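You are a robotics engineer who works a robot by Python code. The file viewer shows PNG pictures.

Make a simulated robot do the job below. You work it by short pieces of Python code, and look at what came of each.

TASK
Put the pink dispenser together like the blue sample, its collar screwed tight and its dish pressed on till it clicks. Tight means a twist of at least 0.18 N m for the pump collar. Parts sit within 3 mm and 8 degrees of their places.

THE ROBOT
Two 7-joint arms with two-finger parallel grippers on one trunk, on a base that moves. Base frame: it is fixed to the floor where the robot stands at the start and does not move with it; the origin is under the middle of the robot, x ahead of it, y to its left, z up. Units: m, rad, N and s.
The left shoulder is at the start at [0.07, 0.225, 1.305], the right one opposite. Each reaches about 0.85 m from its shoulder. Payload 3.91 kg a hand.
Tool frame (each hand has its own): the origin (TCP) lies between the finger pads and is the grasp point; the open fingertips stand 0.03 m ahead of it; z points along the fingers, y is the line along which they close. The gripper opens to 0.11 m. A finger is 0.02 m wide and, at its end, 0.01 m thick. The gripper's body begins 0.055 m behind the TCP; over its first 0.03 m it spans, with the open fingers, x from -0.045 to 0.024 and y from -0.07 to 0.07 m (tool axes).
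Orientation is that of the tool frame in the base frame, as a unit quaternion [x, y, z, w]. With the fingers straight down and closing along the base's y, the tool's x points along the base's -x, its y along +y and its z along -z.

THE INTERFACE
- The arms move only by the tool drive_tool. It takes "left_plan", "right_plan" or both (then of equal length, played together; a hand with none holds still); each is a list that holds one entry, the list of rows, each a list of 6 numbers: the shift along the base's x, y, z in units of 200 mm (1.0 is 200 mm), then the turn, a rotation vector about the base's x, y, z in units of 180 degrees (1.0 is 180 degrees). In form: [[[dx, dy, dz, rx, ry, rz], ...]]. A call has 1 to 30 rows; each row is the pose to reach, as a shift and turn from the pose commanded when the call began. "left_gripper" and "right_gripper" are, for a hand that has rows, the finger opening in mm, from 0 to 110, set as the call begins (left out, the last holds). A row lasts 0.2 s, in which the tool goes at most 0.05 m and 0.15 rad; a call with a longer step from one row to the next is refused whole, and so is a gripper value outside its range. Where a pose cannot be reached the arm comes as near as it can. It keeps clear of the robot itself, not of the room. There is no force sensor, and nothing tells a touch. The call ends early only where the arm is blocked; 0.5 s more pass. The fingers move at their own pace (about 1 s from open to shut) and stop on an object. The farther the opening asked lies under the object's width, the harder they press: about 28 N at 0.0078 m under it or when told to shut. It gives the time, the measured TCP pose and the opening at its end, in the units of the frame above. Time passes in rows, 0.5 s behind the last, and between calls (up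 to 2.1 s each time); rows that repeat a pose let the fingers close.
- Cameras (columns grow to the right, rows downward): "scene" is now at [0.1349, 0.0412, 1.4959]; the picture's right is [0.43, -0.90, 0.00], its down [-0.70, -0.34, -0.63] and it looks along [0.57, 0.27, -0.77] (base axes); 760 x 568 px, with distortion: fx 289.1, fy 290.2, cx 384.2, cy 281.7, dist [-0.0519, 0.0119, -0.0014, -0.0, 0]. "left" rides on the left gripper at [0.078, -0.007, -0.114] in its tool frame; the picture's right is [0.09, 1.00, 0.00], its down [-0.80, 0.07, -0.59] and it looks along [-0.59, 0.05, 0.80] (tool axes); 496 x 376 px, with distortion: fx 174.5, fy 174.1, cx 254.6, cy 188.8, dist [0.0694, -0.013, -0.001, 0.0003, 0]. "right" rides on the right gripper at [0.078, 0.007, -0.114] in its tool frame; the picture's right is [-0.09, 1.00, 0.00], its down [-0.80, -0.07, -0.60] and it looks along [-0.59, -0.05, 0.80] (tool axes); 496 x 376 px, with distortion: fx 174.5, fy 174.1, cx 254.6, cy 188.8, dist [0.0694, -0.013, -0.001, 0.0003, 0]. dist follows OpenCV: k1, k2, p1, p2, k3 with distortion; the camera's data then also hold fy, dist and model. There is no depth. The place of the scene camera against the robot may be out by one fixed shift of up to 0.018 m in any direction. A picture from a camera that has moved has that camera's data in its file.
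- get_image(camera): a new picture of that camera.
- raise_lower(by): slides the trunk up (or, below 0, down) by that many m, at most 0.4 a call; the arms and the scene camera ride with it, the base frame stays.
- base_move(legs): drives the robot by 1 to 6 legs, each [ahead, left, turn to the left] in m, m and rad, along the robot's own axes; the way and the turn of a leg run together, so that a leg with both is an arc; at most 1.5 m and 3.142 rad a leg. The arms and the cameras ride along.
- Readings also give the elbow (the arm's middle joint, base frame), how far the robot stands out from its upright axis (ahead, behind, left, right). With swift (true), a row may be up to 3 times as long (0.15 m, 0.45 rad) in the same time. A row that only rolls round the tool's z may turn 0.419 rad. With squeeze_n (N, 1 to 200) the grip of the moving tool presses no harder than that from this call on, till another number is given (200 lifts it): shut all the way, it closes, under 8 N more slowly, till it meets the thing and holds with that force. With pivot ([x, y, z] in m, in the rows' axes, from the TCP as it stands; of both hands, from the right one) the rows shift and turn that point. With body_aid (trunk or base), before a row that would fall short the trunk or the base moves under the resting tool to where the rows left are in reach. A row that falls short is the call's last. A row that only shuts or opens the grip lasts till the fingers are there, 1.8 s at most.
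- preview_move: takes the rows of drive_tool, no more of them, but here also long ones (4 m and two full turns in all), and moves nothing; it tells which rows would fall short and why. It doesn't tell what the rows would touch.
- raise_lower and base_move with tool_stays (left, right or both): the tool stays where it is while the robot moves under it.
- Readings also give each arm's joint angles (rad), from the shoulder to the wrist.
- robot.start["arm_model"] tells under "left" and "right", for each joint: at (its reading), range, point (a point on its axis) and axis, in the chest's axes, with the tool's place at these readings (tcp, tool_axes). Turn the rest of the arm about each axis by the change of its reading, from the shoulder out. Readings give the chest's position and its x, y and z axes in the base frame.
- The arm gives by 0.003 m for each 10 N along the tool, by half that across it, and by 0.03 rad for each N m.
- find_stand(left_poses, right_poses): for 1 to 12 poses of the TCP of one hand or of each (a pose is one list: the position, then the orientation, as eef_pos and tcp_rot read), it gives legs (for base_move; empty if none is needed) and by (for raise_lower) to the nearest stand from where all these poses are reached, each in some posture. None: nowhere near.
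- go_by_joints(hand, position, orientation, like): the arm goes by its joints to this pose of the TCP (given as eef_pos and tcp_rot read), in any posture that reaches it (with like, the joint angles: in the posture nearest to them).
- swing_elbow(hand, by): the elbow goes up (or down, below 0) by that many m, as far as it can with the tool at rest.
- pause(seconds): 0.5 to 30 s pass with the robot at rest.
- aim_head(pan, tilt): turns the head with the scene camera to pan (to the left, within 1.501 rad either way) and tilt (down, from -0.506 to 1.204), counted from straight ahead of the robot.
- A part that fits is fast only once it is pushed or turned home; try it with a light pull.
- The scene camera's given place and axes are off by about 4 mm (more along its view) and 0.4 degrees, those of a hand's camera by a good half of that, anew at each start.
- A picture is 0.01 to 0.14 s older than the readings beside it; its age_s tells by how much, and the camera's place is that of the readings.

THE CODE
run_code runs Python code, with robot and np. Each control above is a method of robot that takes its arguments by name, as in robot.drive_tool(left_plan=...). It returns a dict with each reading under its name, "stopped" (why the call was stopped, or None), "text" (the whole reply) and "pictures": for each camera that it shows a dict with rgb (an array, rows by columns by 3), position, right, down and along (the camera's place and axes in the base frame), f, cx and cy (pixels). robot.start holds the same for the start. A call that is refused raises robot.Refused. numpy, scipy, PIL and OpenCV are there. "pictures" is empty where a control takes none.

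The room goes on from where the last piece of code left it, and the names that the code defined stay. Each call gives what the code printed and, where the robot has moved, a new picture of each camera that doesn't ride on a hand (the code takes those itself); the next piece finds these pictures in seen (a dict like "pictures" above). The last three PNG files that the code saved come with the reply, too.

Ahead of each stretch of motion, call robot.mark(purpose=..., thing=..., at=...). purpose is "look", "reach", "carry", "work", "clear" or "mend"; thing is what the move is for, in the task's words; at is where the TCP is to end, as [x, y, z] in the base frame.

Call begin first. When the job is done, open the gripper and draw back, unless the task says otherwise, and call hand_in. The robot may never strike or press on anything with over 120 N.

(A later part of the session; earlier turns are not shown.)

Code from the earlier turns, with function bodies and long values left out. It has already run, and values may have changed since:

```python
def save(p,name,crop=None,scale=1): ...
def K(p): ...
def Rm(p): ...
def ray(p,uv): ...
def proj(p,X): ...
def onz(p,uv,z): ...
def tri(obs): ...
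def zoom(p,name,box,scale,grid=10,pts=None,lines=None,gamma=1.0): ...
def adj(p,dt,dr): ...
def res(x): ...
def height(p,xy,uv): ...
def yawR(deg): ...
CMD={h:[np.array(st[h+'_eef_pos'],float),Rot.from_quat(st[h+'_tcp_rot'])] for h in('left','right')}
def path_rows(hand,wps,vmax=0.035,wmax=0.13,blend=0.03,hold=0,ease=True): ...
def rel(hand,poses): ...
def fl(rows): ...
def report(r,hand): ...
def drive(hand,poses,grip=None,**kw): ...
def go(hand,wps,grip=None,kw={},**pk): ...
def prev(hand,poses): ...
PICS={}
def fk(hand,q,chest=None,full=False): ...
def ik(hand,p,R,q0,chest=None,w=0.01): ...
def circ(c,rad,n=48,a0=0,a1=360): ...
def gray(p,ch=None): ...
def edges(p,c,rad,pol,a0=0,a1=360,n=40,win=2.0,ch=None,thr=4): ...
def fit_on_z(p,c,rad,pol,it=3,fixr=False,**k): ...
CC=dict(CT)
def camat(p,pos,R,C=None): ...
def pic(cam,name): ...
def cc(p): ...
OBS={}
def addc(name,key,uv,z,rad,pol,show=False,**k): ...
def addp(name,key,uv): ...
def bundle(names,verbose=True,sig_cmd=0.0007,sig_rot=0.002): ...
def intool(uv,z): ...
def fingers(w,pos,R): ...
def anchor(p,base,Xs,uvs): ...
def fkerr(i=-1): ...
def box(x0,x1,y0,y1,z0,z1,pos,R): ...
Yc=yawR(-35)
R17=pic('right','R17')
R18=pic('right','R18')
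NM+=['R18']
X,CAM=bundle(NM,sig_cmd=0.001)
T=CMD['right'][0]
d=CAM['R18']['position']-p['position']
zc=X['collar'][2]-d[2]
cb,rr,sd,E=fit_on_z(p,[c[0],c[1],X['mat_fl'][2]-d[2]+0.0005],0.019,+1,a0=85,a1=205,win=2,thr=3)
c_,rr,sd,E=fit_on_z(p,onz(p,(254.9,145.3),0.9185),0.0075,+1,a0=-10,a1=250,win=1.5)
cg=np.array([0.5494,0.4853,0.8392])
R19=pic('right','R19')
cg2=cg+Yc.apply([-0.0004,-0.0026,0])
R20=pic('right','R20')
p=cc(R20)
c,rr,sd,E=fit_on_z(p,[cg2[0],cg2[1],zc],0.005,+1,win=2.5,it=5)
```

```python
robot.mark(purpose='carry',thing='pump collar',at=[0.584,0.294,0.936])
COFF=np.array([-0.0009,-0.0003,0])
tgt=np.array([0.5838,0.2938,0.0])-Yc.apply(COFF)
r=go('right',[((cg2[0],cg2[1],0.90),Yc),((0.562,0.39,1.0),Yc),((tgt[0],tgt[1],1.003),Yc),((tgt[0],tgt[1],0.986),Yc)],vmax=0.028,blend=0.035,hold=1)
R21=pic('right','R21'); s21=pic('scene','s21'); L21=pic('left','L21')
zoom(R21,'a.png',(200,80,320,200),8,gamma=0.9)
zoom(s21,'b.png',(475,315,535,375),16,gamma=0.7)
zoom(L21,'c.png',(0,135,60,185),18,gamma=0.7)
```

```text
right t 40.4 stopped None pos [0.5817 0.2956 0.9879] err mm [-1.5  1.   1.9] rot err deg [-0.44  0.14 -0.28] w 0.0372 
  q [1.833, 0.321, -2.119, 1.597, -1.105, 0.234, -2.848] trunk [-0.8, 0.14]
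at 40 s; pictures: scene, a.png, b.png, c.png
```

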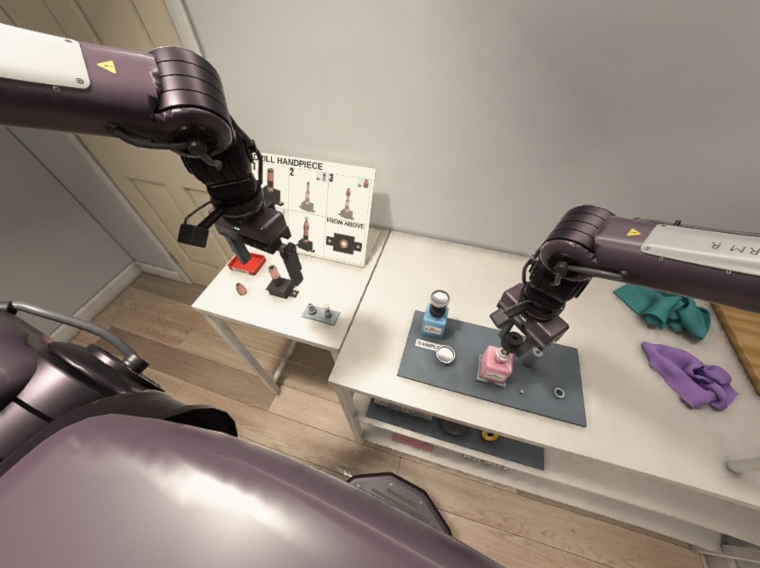

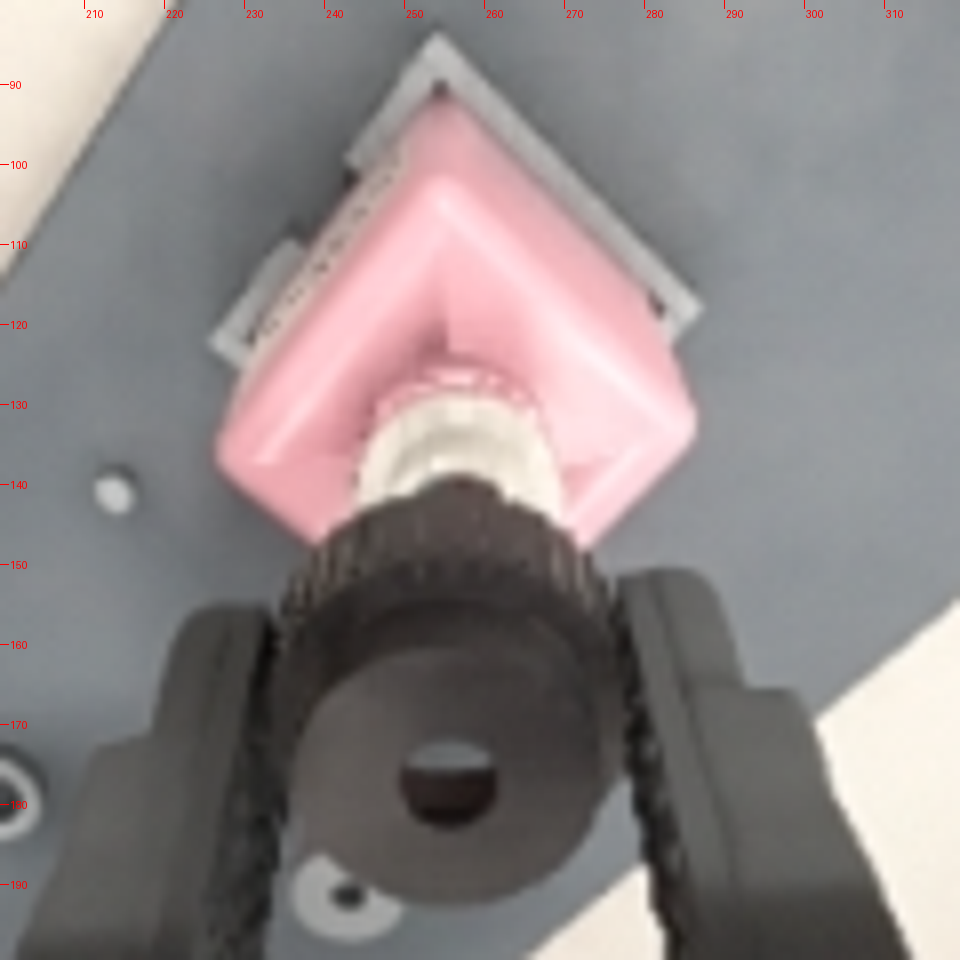

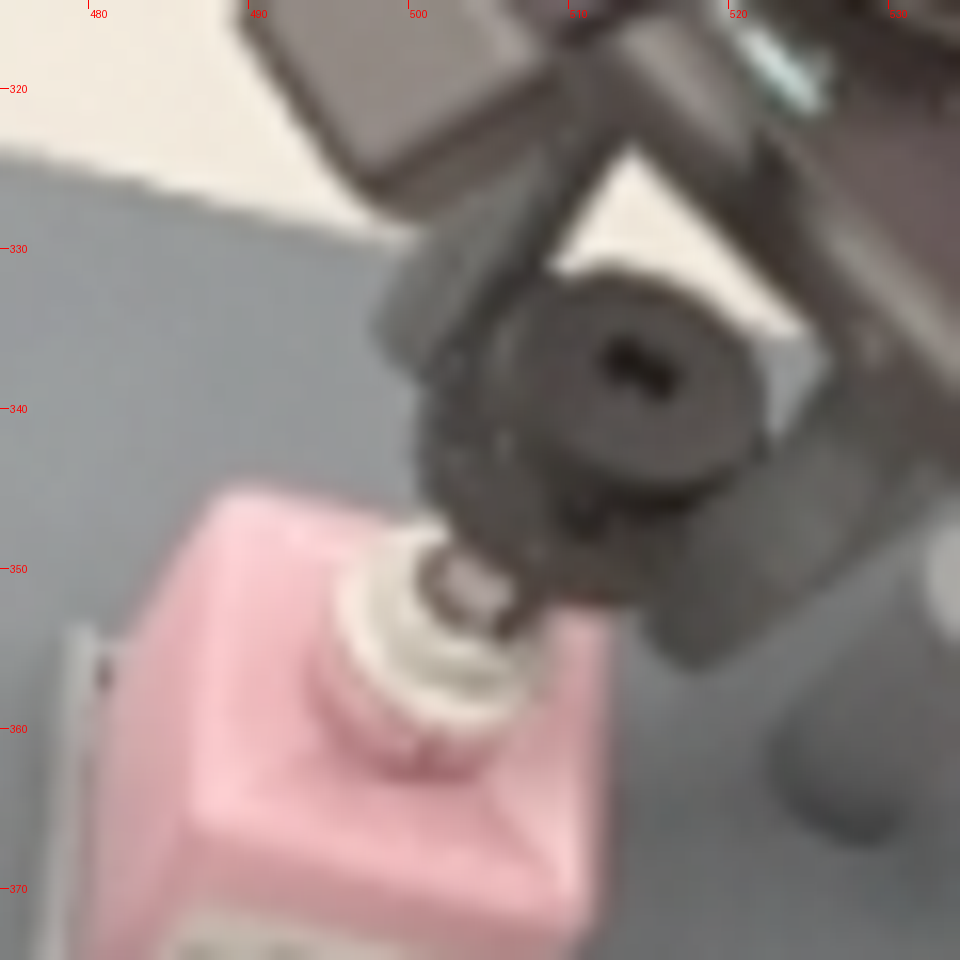

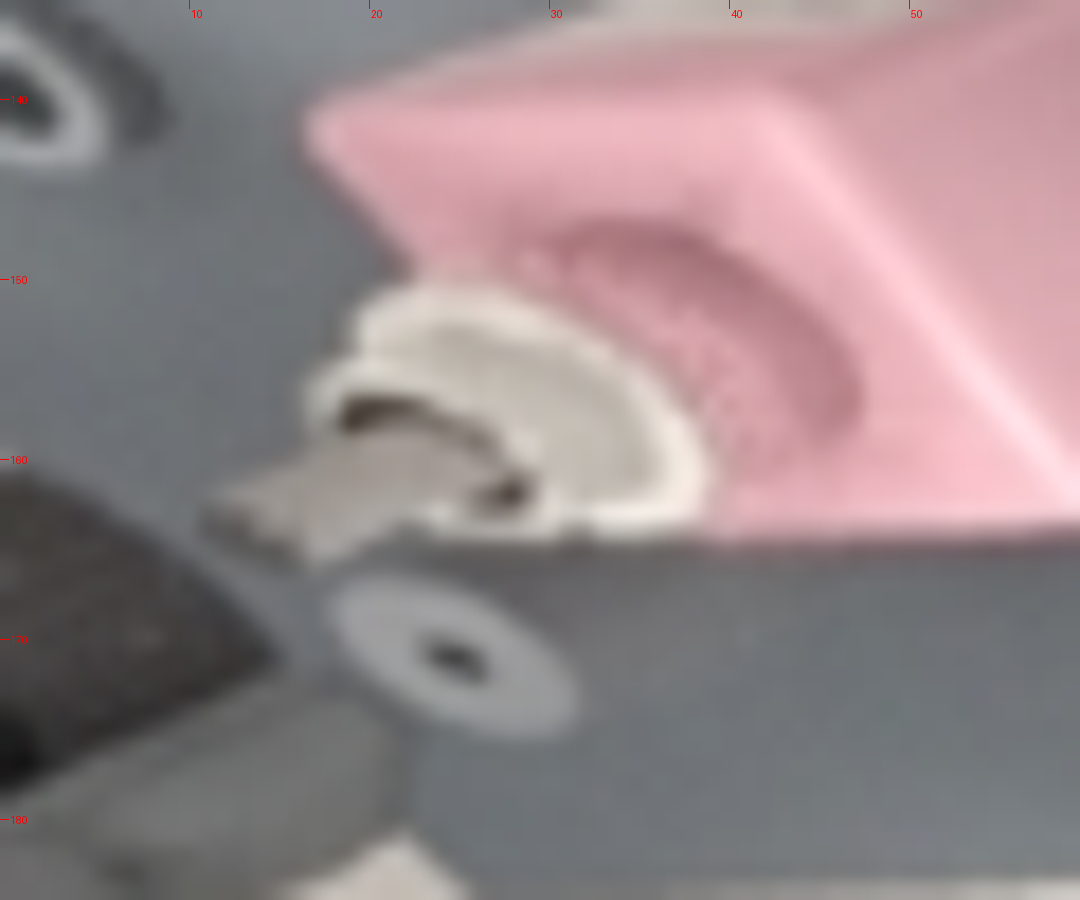

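```python
def flange(p,yaw,span=95,z=0.906,c0=(0.584,0.2935)):
    a=180+yaw; return fit_on_z(cc(p),[c0[0],c0[1],z],0.0143,-1,a0=a-span,a1=a+span,win=1.5,ch=[-0.6,1,0.3],fixr=True,it=5,thr=3)
for n,yw in(('R14',-60),('R17',-60),('R21',-35)):
    c,rr,sd,E=flange(PICS[n],yw,80); print(n,c,sd,len(E))
addc('R21','peg',(213.9,141.3),0.8113,0.004,-1,win=1.5)
addc('R21','stand',(243.1,191.4),0.869,0.0035,+1,win=1.5)
addp('R21','nest_fl',(254.0,83.2)); addp('R21','nest_bl',(287.7,117.8)); addp('R21','nest_fr',(225.3,122.2))
addp('R2','nest_fl',(225.8,41.4)); addp('R2','nest_bl',(274.8,60.5))
addp('R6','nest_fl',(241.3,81.3)); addp('R6','nest_bl',(279.6,94.3))
addp('R1','nest_fl',(224.5,112.5)); addp('R1','nest_bl',(233.6,141.0)); addp('R1','nest_fr',(197.0,119.7))
addp('R0','nest_fl',(385.6,133.3)); addp('R0','nest_fr',(354.2,139.5))
addp('s1','nest_bl',(478.4,352.7))
addc('R17','peg',(226.3,156.3),0.8113,0.004,-1,win=1.5); addc('R14','peg',(227.8,156.3),0.8113,0.004,-1,win=1.5)
addc('R14','ptop2',(256.4,147.6),0.9185,0.0075,+1,a0=0,a1=185,fixr=True,win=1.5)
addc('R17','ptop2',(254.9,145.3),0.9185,0.0075,+1,a0=-10,a1=250,win=1.5)
addp('R17','stem2',(254.9,152.9))
NM+=['R14','R17','R21']
X,CAM=bundle(NM,sig_cmd=0.0012)
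T=CMD['right'][0]; p=cc(R21)
def to_tool(name,Xw):   # world point -> tool frame of that picture, by the bundle's camera
    q=CAM[name]; Xc=Rm(q)@(np.array(Xw)-q['position']); return CC['position']+Rm(CC).T@Xc
print('mouth in tool',to_tool('R21',X['mouth']),'pump',to_tool('R21',X['ptop2']))
c,rr,sd,E=flange(R21,-35,80); print('flange in tool',Yc.inv().apply(c-T))
ch_,rr,sd,E2=fit_on_z(p,[T[0],T[1],T[2]-0.0056],0.005,+1,win=2.5,it=5,a0=-125,a1=55,fixr=True); print('hole',Yc.inv().apply(ch_-T))
zoom(R21,'a.png',(230,115,282,190),14,gamma=0.9,pts=np.r_[E,E2])
```

```text
R14 [0.5846 0.2927 0.906 ] 0.0004023579716632463 38
R17 [0.583  0.2943 0.906 ] 0.00036952413953703013 38
R21 [0.5843 0.2956 0.906 ] 0.00031436640479672094 39
R21 peg [213.76 141.37] r 3.63 sd 0.18 40
R21 stand [243.03 191.69] r 3.25 sd 0.2 40
R17 peg [226.15 156.22] r 3.69 sd 0.17 40
R14 peg [227.87 156.31] r 3.46 sd 0.23 40
R14 ptop2 [256.54 146.78] r 7.5 sd 0.41 40
R17 ptop2 [254.92 145.61] r 8.0 sd 0.2 40
cost 43.47415854141373 312
R0 [ 3.4 -4.   0.8] [-0.9 -0.4  0.4]
L0 [ 1.6 -2.2 -0.5] [-2.1  1.6  2.9]
s0 [  2.5 -13.7  -1. ] [4.2 1.5 0.8]
R1 [ 1.2 -3.7  1.5] [ 1.7 -2.3 -0.4]
L1 [-2.1 -3.5  3.1] [7.1 0.8 9.1]
s1 [  6.1 -10.7  -3.6] [3.4 4.  0.3]
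R2 [ 2.3  2.6 -0.7] [ 1.1 -1.8 -1. ]
R3 [-0.   0.8 -0.4] [-0.1 -0.2 -0.7]
R4 [-0.4  0.3  0.4] [-0.7 -0.1 -1.2]
R6 [0.8 0.2 0.4] [-0.2 -0.8  0.7]
R10 [-1.2 -0.1 -0.8] [ 0.6  0.4 -0.1]
R11 [ 0.2 -0.9  0.4] [-1.   0.1 -0.2]
R18 [-2.5 -0.9 -0.3] [-0.4  0.8 -0.4]
R14 [-0.2  1.  -0.1] [-0.   0.3 -0. ]
R17 [ 0.9 -0.2 -0. ] [ 0.6 -0.6  0.1]
R21 [-0.6 -0.8  1.2] [-0.7  0.1 -1.4]
mouth [0.5841 0.2938 0.9047] [0.5 0.5 0.9]
ptop [0.6476 0.2117 0.91  ] [0.6 0.8 1.2]
peg [0.5656 0.2152 0.8112] [0.5 0.6 1.2]
stem [0.5979 0.1332 0.8446] [0.5 0.9 1.2]
mat_fl [0.4821 0.5016 0.8016] [0.7 0.8 1.2]
mat_fr [0.5479 0.0654 0.8018] [0.5 1.2 1.2]
mat_br [0.7456 0.0953 0.8018] [1.  1.1 1.3]
collar [0.5464 0.4845 0.8335] [0.7 0.8 1.2]
dish [0.5725 0.4104 0.8268] [0.7 0.7 1.3]
mat_bl [0.6803 0.5319 0.8017] [1.2 1.  1.3]
stand [0.6474 0.2118 0.8687] [0.7 0.7 1.1]
sdish [0.6387 0.4641 0.9508] [1.  0.9 1.2]
ptop2 [0.5846 0.2937 0.9165] [0.5 0.6 1.7]
ring [0.5981 0.1334 0.8112] [0.6 0.9 1.3]
nest_fl [0.5459 0.3221 0.8197] [0.5 0.5 1.5]
nest_bl [0.6125 0.3324 0.82  ] [0.7 0.5 2.1]
nest_fr [0.556  0.2549 0.8172] [0.6 0.7 1.5]
mouth in tool [-0.0011  0.0011  0.0825] pump [-0.0016  0.0013  0.0708]
flange in tool [-0.0003  0.0015  0.08  ]
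hole [-0.001  -0.0003  0.0056]
at 40 s; pictures: a.png
```

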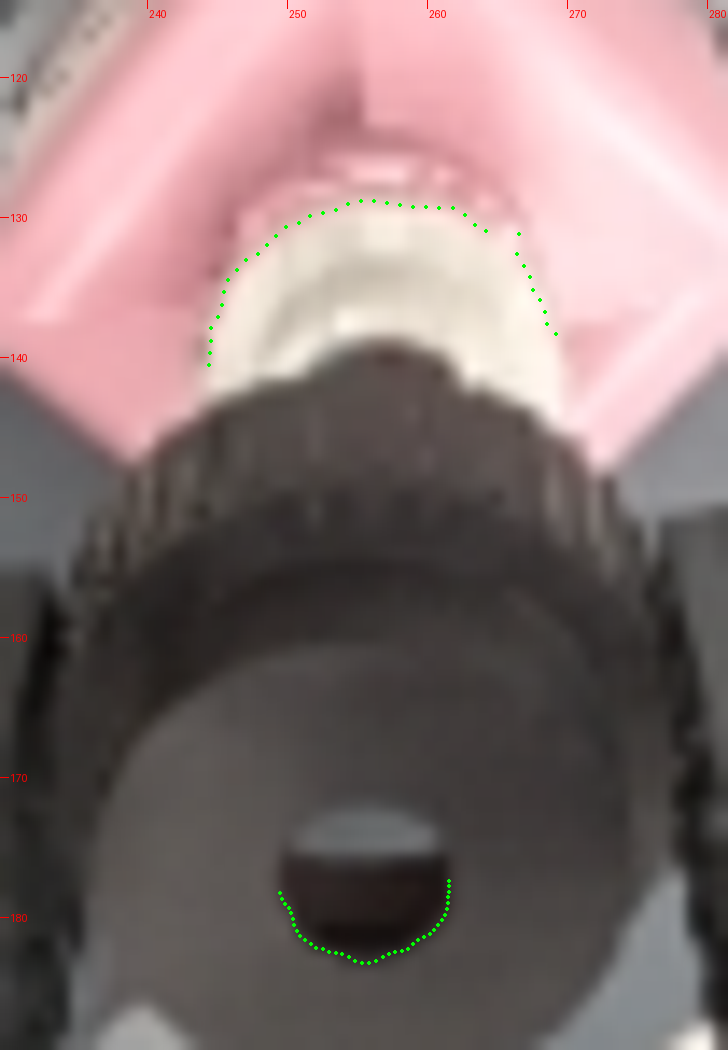

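```python
r=go('right',[((0.5839,0.2953,0.975),Yc),((0.5839,0.2953,0.949),Yc)],vmax=0.011)
R22=pic('right','R22'); s22=pic('scene','s22'); L22=pic('left','L22')
zoom(R22,'a.png',(195,80,315,200),8,gamma=0.9)
zoom(s22,'b.png',(475,325,535,385),16,gamma=0.7)
zoom(L22,'c.png',(0,135,60,185),18,gamma=0.7); print(fkerr())
```

```text
right t 41.9 stopped None pos [0.5829 0.2971 0.9483] err mm [-1.   1.8 -0.7] rot err deg [-0.33  0.1  -0.28] w 0.0372 
  q [1.756, 0.291, -2.154, 1.539, -1.051, 0.188, -2.864] trunk [-0.8, 0.14]
(array([-2.9, -0.3, -2.8]), array([-0.31, -0.19, -0.18]))
at 42 s; pictures: scene, a.png, b.png, c.png
```

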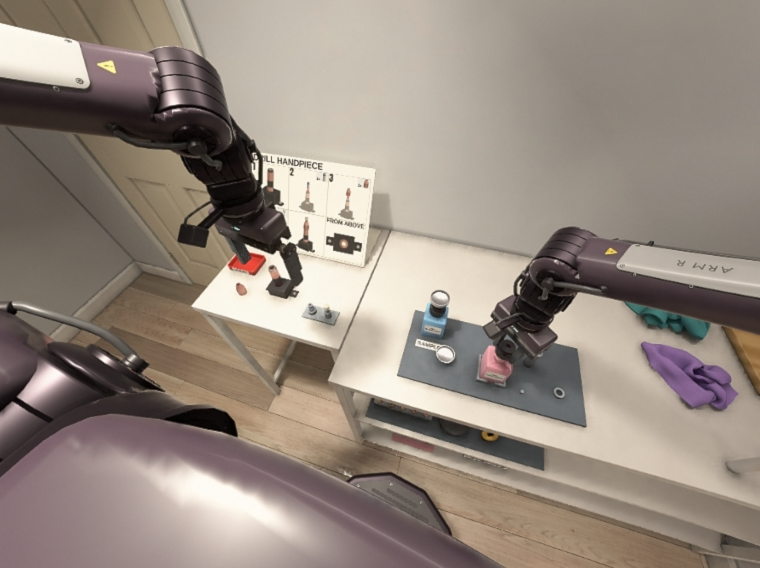

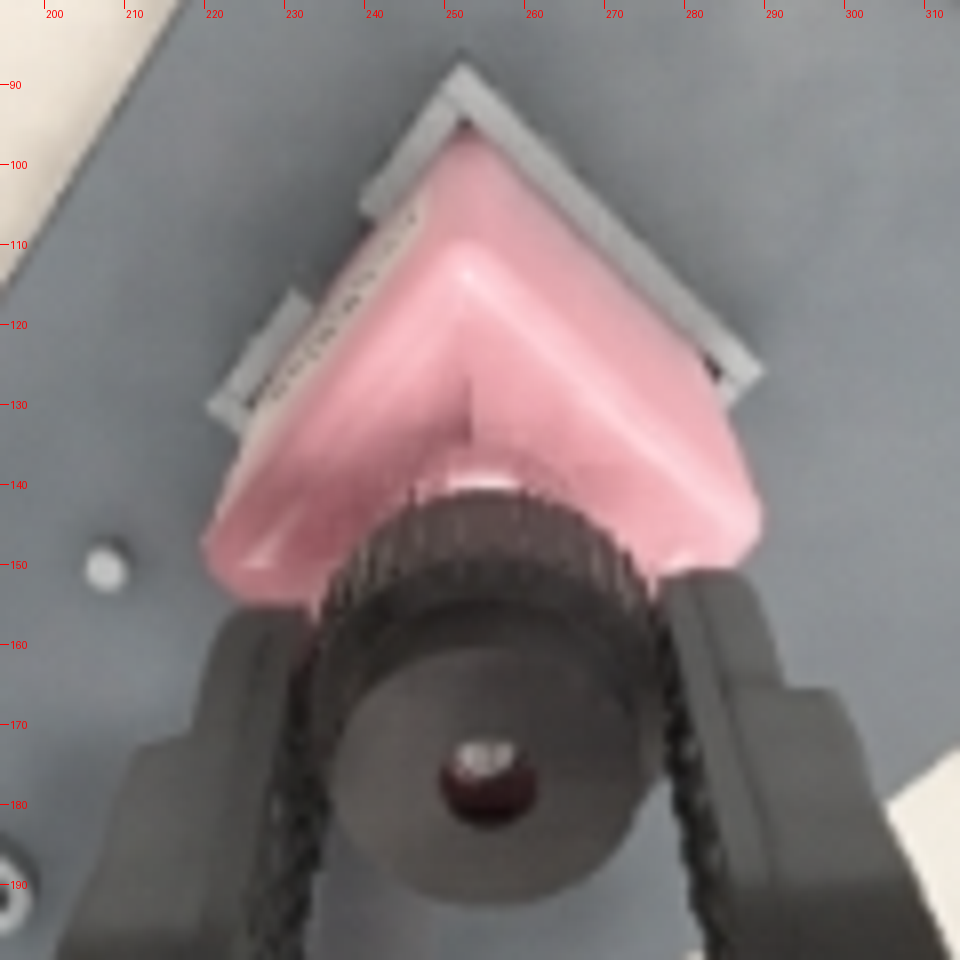

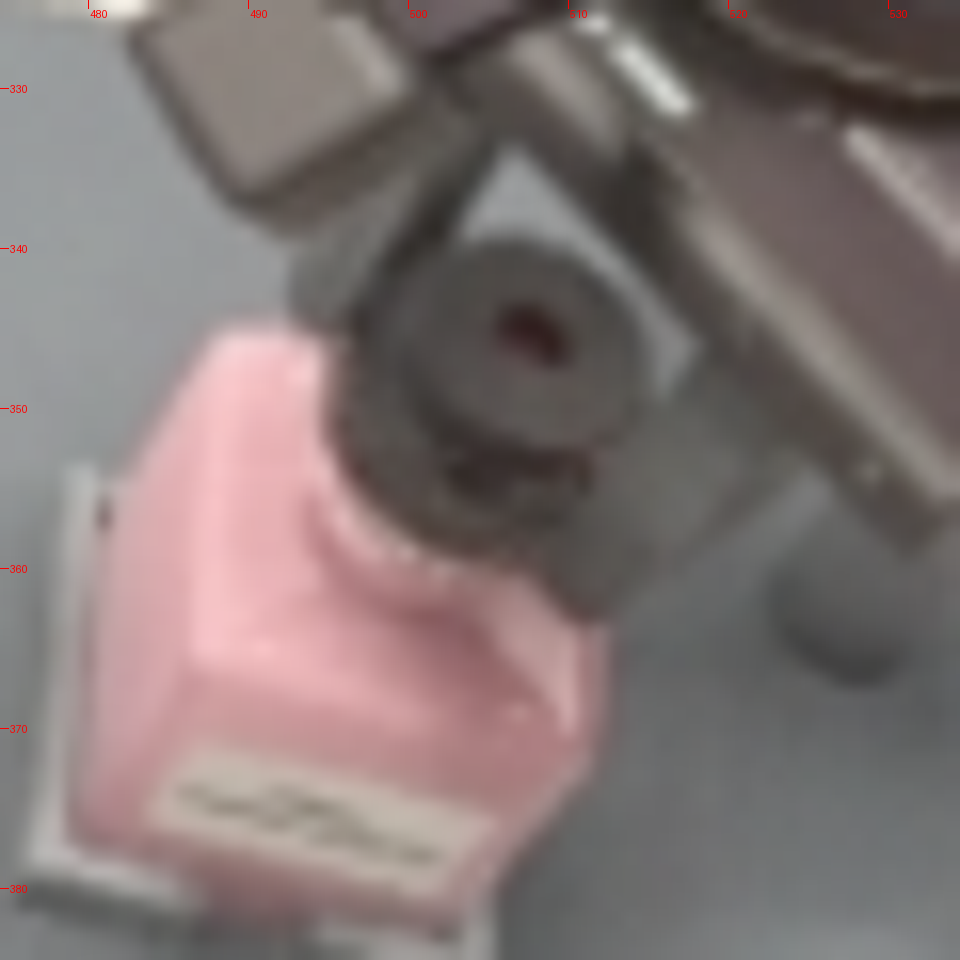

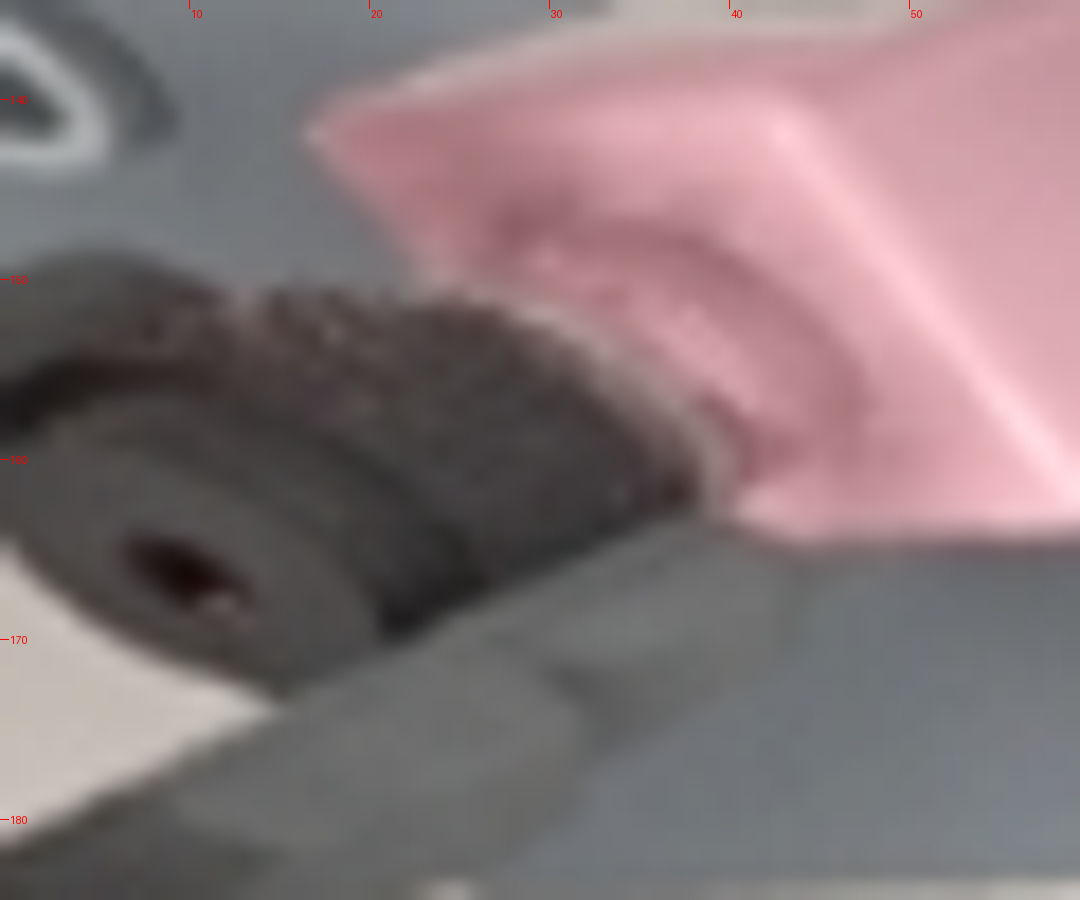

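```python
addc('R22','peg',(207.7,150.6),0.8113,0.004,-1,win=1.5)
addp('R22','nest_fl',(252.3,86.8)); addp('R22','nest_bl',(290.2,125.8)); addp('R22','nest_fr',(219.8,130.3))
NM+=['R22']
X,CAM=bundle(NM,verbose=False,sig_cmd=0.0012)
print('mouth in tool',to_tool('R22',X['mouth']),'pump',to_tool('R22',X['ptop2']))
for z in (0.012,0.0135): print('stem far edge',intool((255.1,176.5),z))
zoom(R22,'a.png',(243,165,268,190),36,grid=5,gamma=0.6,lines=[proj(CC,circ([-0.001,-0.0003,0.0128],0.0033))])
```

```text
R22 peg [207.63 150.77] r 3.67 sd 0.24 40
mouth in tool [-0.0007 -0.001   0.0441] pump [-0.0013 -0.0008  0.0324]
stem far edge [-0.0038 -0.0009  0.012 ]
stem far edge [-0.0047 -0.001   0.0135]
at 42 s; pictures: a.png
```

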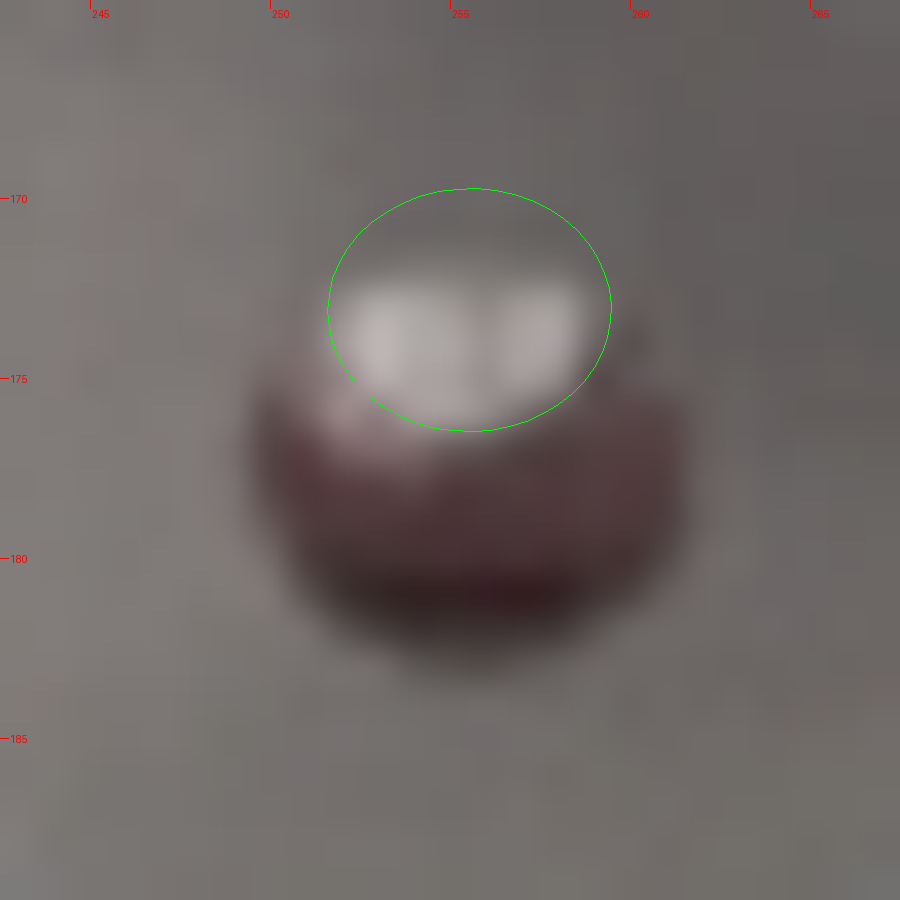

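```python
r=go('right',[((0.5836,0.2948,0.946),Yc),((0.5836,0.2948,0.932),Yc)],vmax=0.005)
R23=pic('right','R23'); s23=pic('scene','s23'); L23=pic('left','L23')
zoom(R23,'a.png',(195,80,315,200),8,gamma=0.9)
zoom(L23,'c.png',(0,135,60,185),18,gamma=0.7); print(fkerr()); print(r['text'])
```

```text
right t 43.1 stopped None pos [0.5835 0.2967 0.9319] err mm [-0.1  1.9 -0.1] rot err deg [-0.33  0.1  -0.28] w 0.0372 
  q [1.723, 0.281, -2.168, 1.518, -1.028, 0.169, -2.869] trunk [-0.8, 0.14]
(array([-3.6,  0.1, -2.2]), array([-0.3 , -0.16, -0.23]))
t: 43.1
left_eef_pos: [0.4468, 0.745, 1.1383]
left_tcp_rot: [0.005, 1.0, -0.002, -0.001]
left_width: 0.11
left_joint angles: [0.012, 2.267, -0.028, 2.229, -1.087, 0.525, 2.349]
left_elbow: [0.1768, 0.8387, 1.4975]
right_eef_pos: [0.5835, 0.2967, 0.9319]
right_tcp_rot: [0.303, 0.953, -0.003, 0.0]
right_width: 0.0372
right_joint angles: [1.723, 0.281, -2.168, 1.518, -1.028, 0.169, -2.869]
right_elbow: [0.4459, 0.0872, 1.3421]
right joints allow a turn about the tool's z of: [6.109, -0.349]
trunk travel left (down, up): [-0.8, 0.14]
robot x, y, heading: [0.0827, 0.382, -0.014]
stands out: [0.55, 0.265, 0.538, 0.368]
chest position: [0.0891, 0.385, 1.3082]
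chest axes: [[0.9999, -0.0119, -0.0039], [0.0119, 0.9999, -0.0012], [0.0039, 0.0012, 1.0]]
head pan, tilt: [0.45, 0.881]
at 43 s; pictures: scene, a.png, c.png
```

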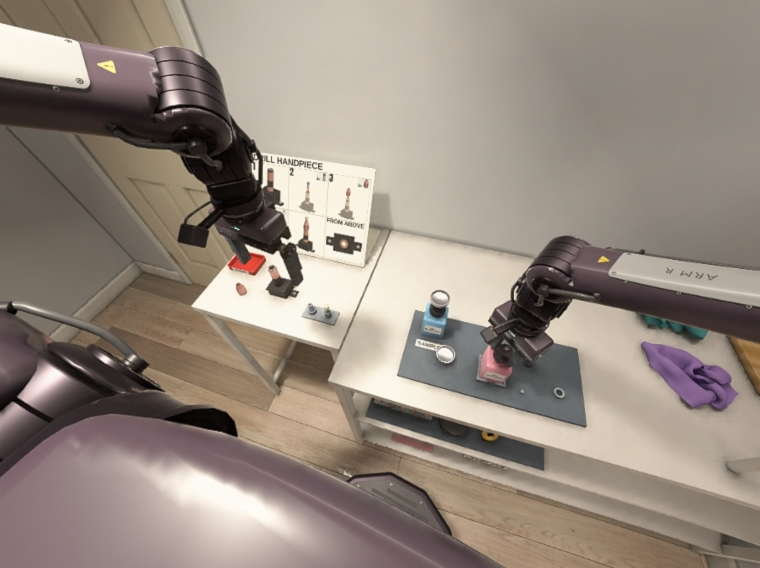

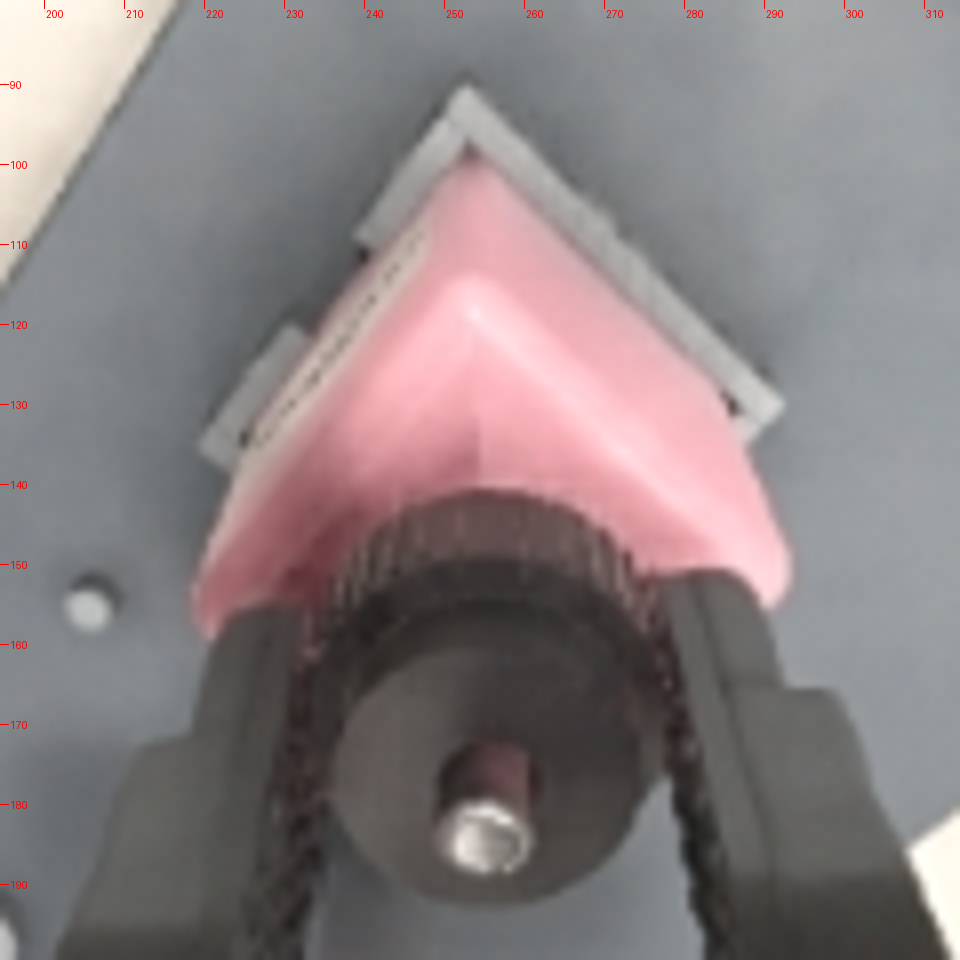

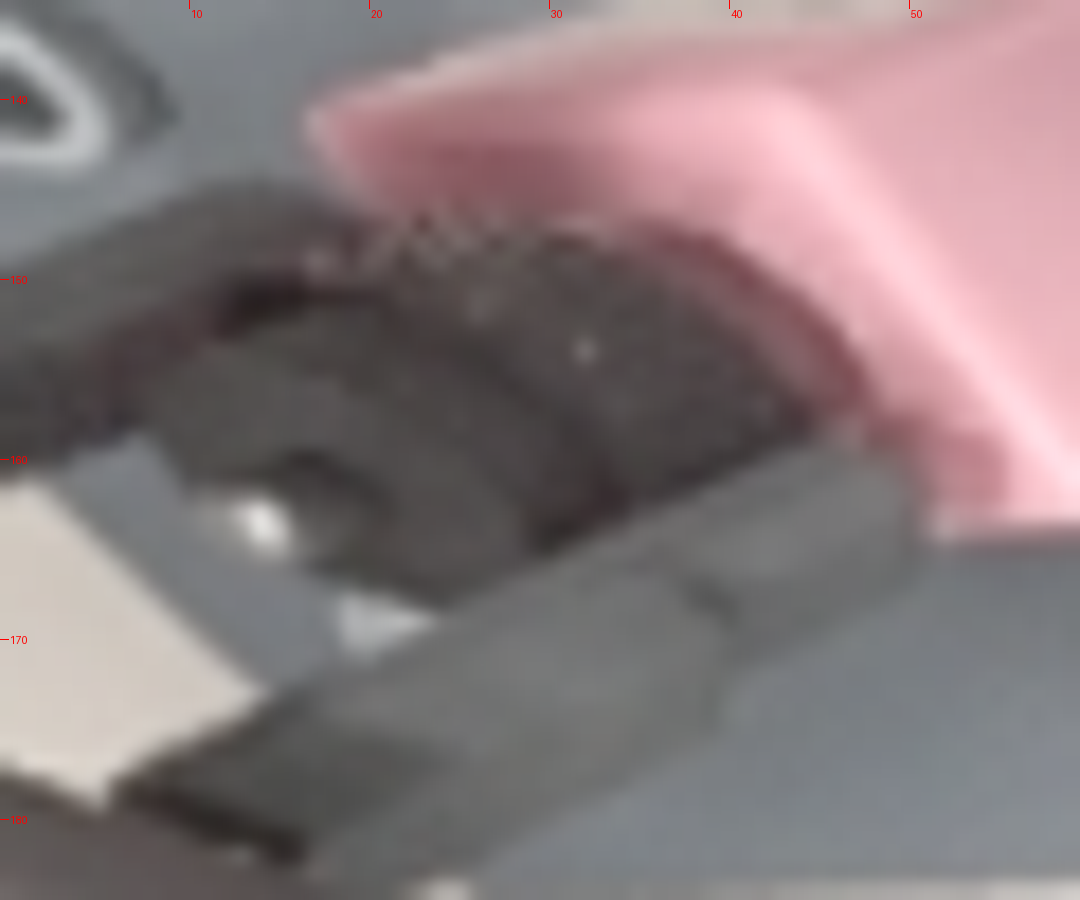

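```python
robot.mark(purpose='work',thing='pump collar',at=[0.584,0.294,0.927])
COFF=np.array([-0.001,-0.0003,0])
AX=CMD['right'][0]+Yc.apply(COFF); print(AX)
YAW=[-35.0]
def twist_poses(y0,y1,z0,z1,step=0.14,off=None,ax=None,ease=True):
    off=COFF if off is None else off; ax=AX if ax is None else ax
    n=int(np.ceil(abs(np.radians(y1-y0))/step+(1 if ease else 0))); w=np.ones(n)
    if ease and n>2: w[0]=w[-1]=0.5
    t=np.cumsum(w)/w.sum(); out=[]
    for u in t:
        R=yawR(y0+(y1-y0)*u); out.append((np.array([ax[0],ax[1],z0+(z1-z0)*u])-R.apply(off),R))
    return out
def rel(hand,poses):
    p0,r0=CMD[hand]; rows=[]; prevv=np.zeros(3)
    for p,R in poses:
        v=(R*r0.inv()).as_rotvec(); a=np.linalg.norm(v)
        if a>1e-6:
            alt=v*(a-2*np.pi)/a
            if np.linalg.norm(alt-prevv)<np.linalg.norm(v-prevv): v=alt
        prevv=v; rows.append([*((p-p0)/0.2),*(v/np.pi)])
    return rows
prev('right',twist_poses(-35,-365,0.930,0.927,step=0.4))
poses=[(np.array([*CMD['right'][0][:2],0.9302]),Yc)]+twist_poses(-35,-185,0.9300,0.9285)
r=drive('right',poses,grip=0,squeeze_n=11); YAW[0]=-185
R24=pic('right','R24'); s24=pic('scene','s24'); L24=pic('left','L24')
zoom(R24,'a.png',(195,80,315,200),8,gamma=0.9)
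zoom(s24,'b.png',(475,325,535,385),16,gamma=0.7)
zoom(L24,'c.png',(0,135,60,185),18,gamma=0.7); print(fkerr(),r['chest position'])
```

```text
[0.5842 0.294  0.932 ]
every row is in reach
right t 47.6 stopped None pos [0.5835 0.2967 0.9306] err mm [-1.7  3.1  2.1] rot err deg [ 0.01  0.23 -0.04] w 0.0374 
  q [1.478, 0.379, -1.796, 1.443, -1.302, -0.049, -0.429] trunk [-0.8, 0.14]
(array([-3.8,  1.1,  2.2]), array([0.17, 0.19, 0.01])) [0.0891, 0.3847, 1.3036]
at 48 s; pictures: scene, a.png, b.png, c.png
```

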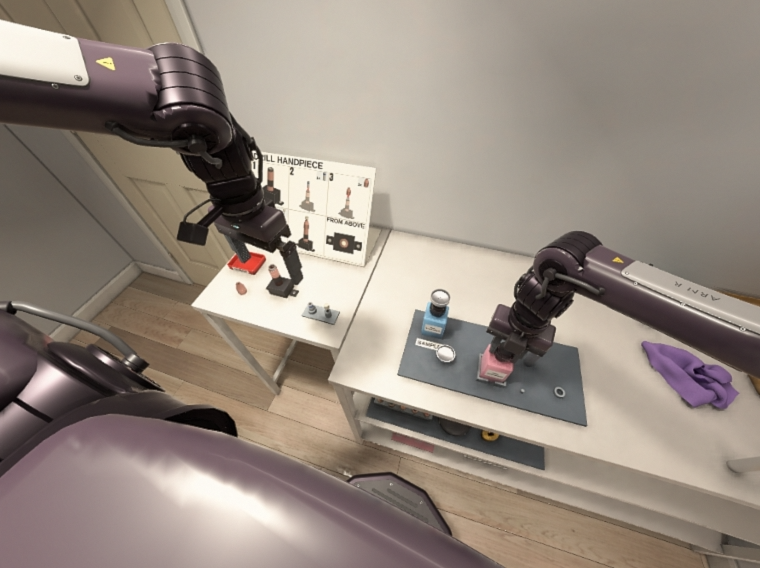

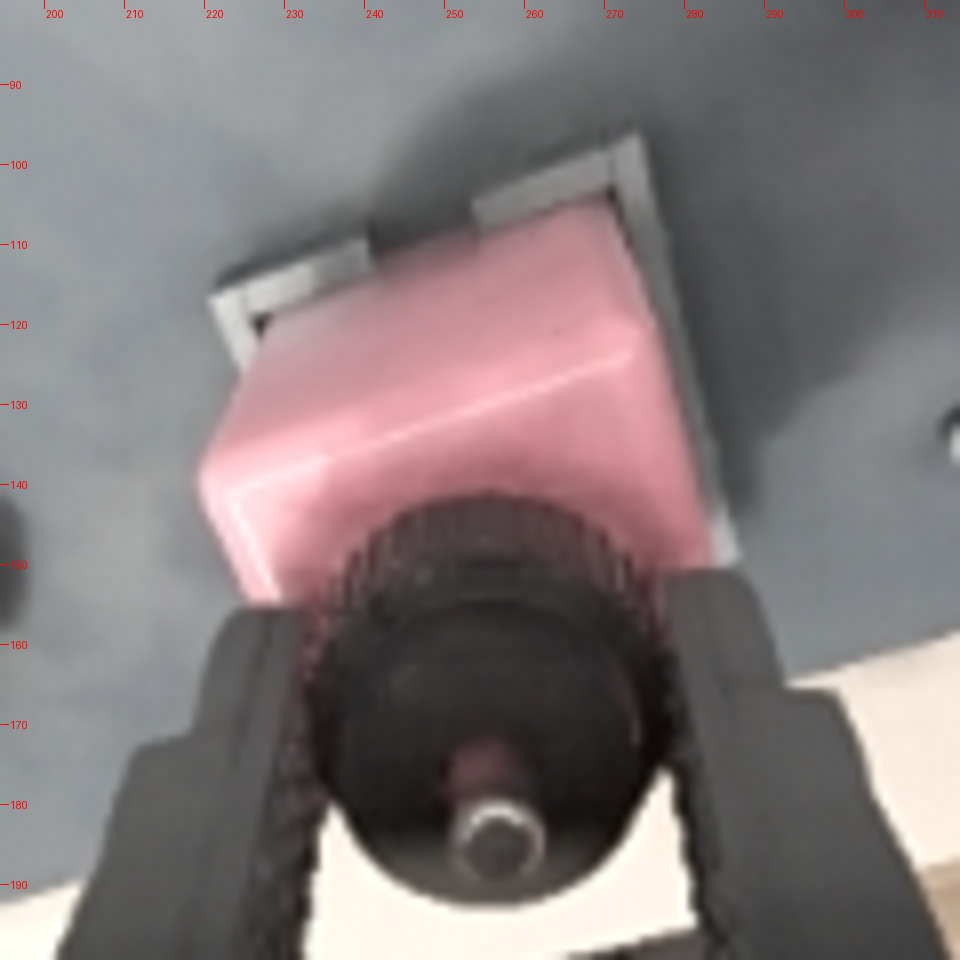

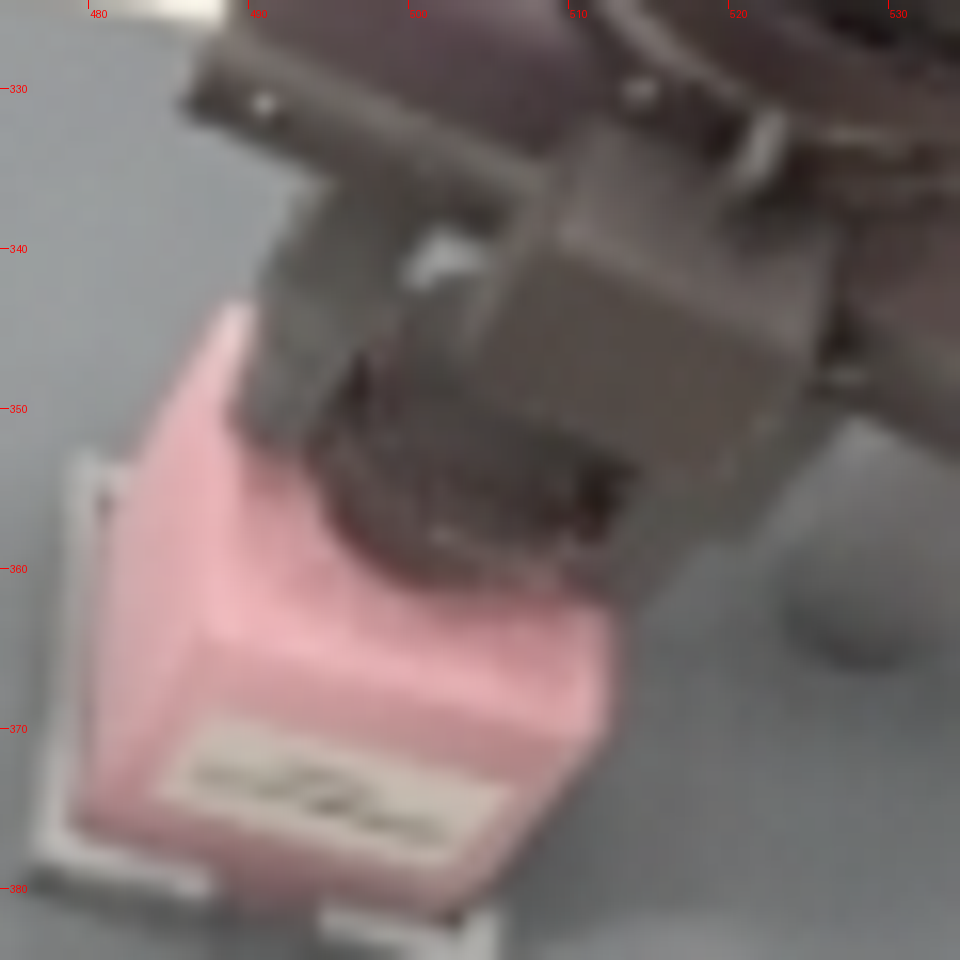

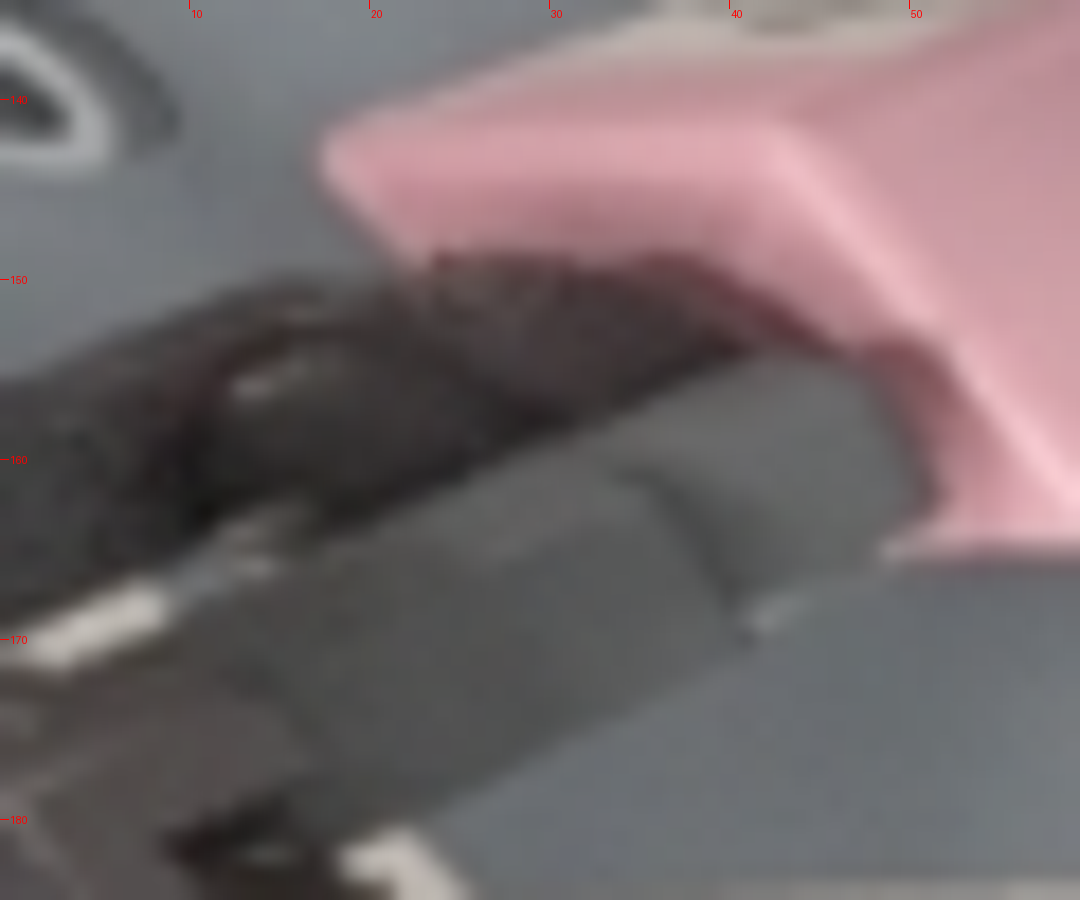

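```python
poses=twist_poses(-185,-362,0.9287,0.9272)
r=drive('right',poses); YAW[0]=-362
R25=pic('right','R25'); s25=pic('scene','s25'); L25=pic('left','L25')
zoom(R25,'a.png',(195,80,315,200),8,gamma=0.9)
zoom(s25,'b.png',(475,325,535,385),16,gamma=0.7)
zoom(L25,'c.png',(0,135,60,185),18,gamma=0.7); print(fkerr(),r['chest position']); print([l for l in r['text'].split('\n') if 'allow' in l])
```

```text
right t 52.7 stopped None pos [0.5839 0.2964 0.93  ] err mm [0.6 2.1 2.8] rot err deg [-0.   -0.11 -0.06] w 0.0374 
  q [1.456, 0.384, -1.765, 1.443, -1.319, -0.08, 2.656] trunk [-0.8, 0.14]
(array([-1.6,  0.6,  3. ]), array([ 0.06, -0.29, -0.14])) [0.0891, 0.3853, 1.3037]
["right joints allow a turn about the tool's z of: [0.349, -6.109]"]
at 53 s; pictures: scene, a.png, b.png, c.png
```

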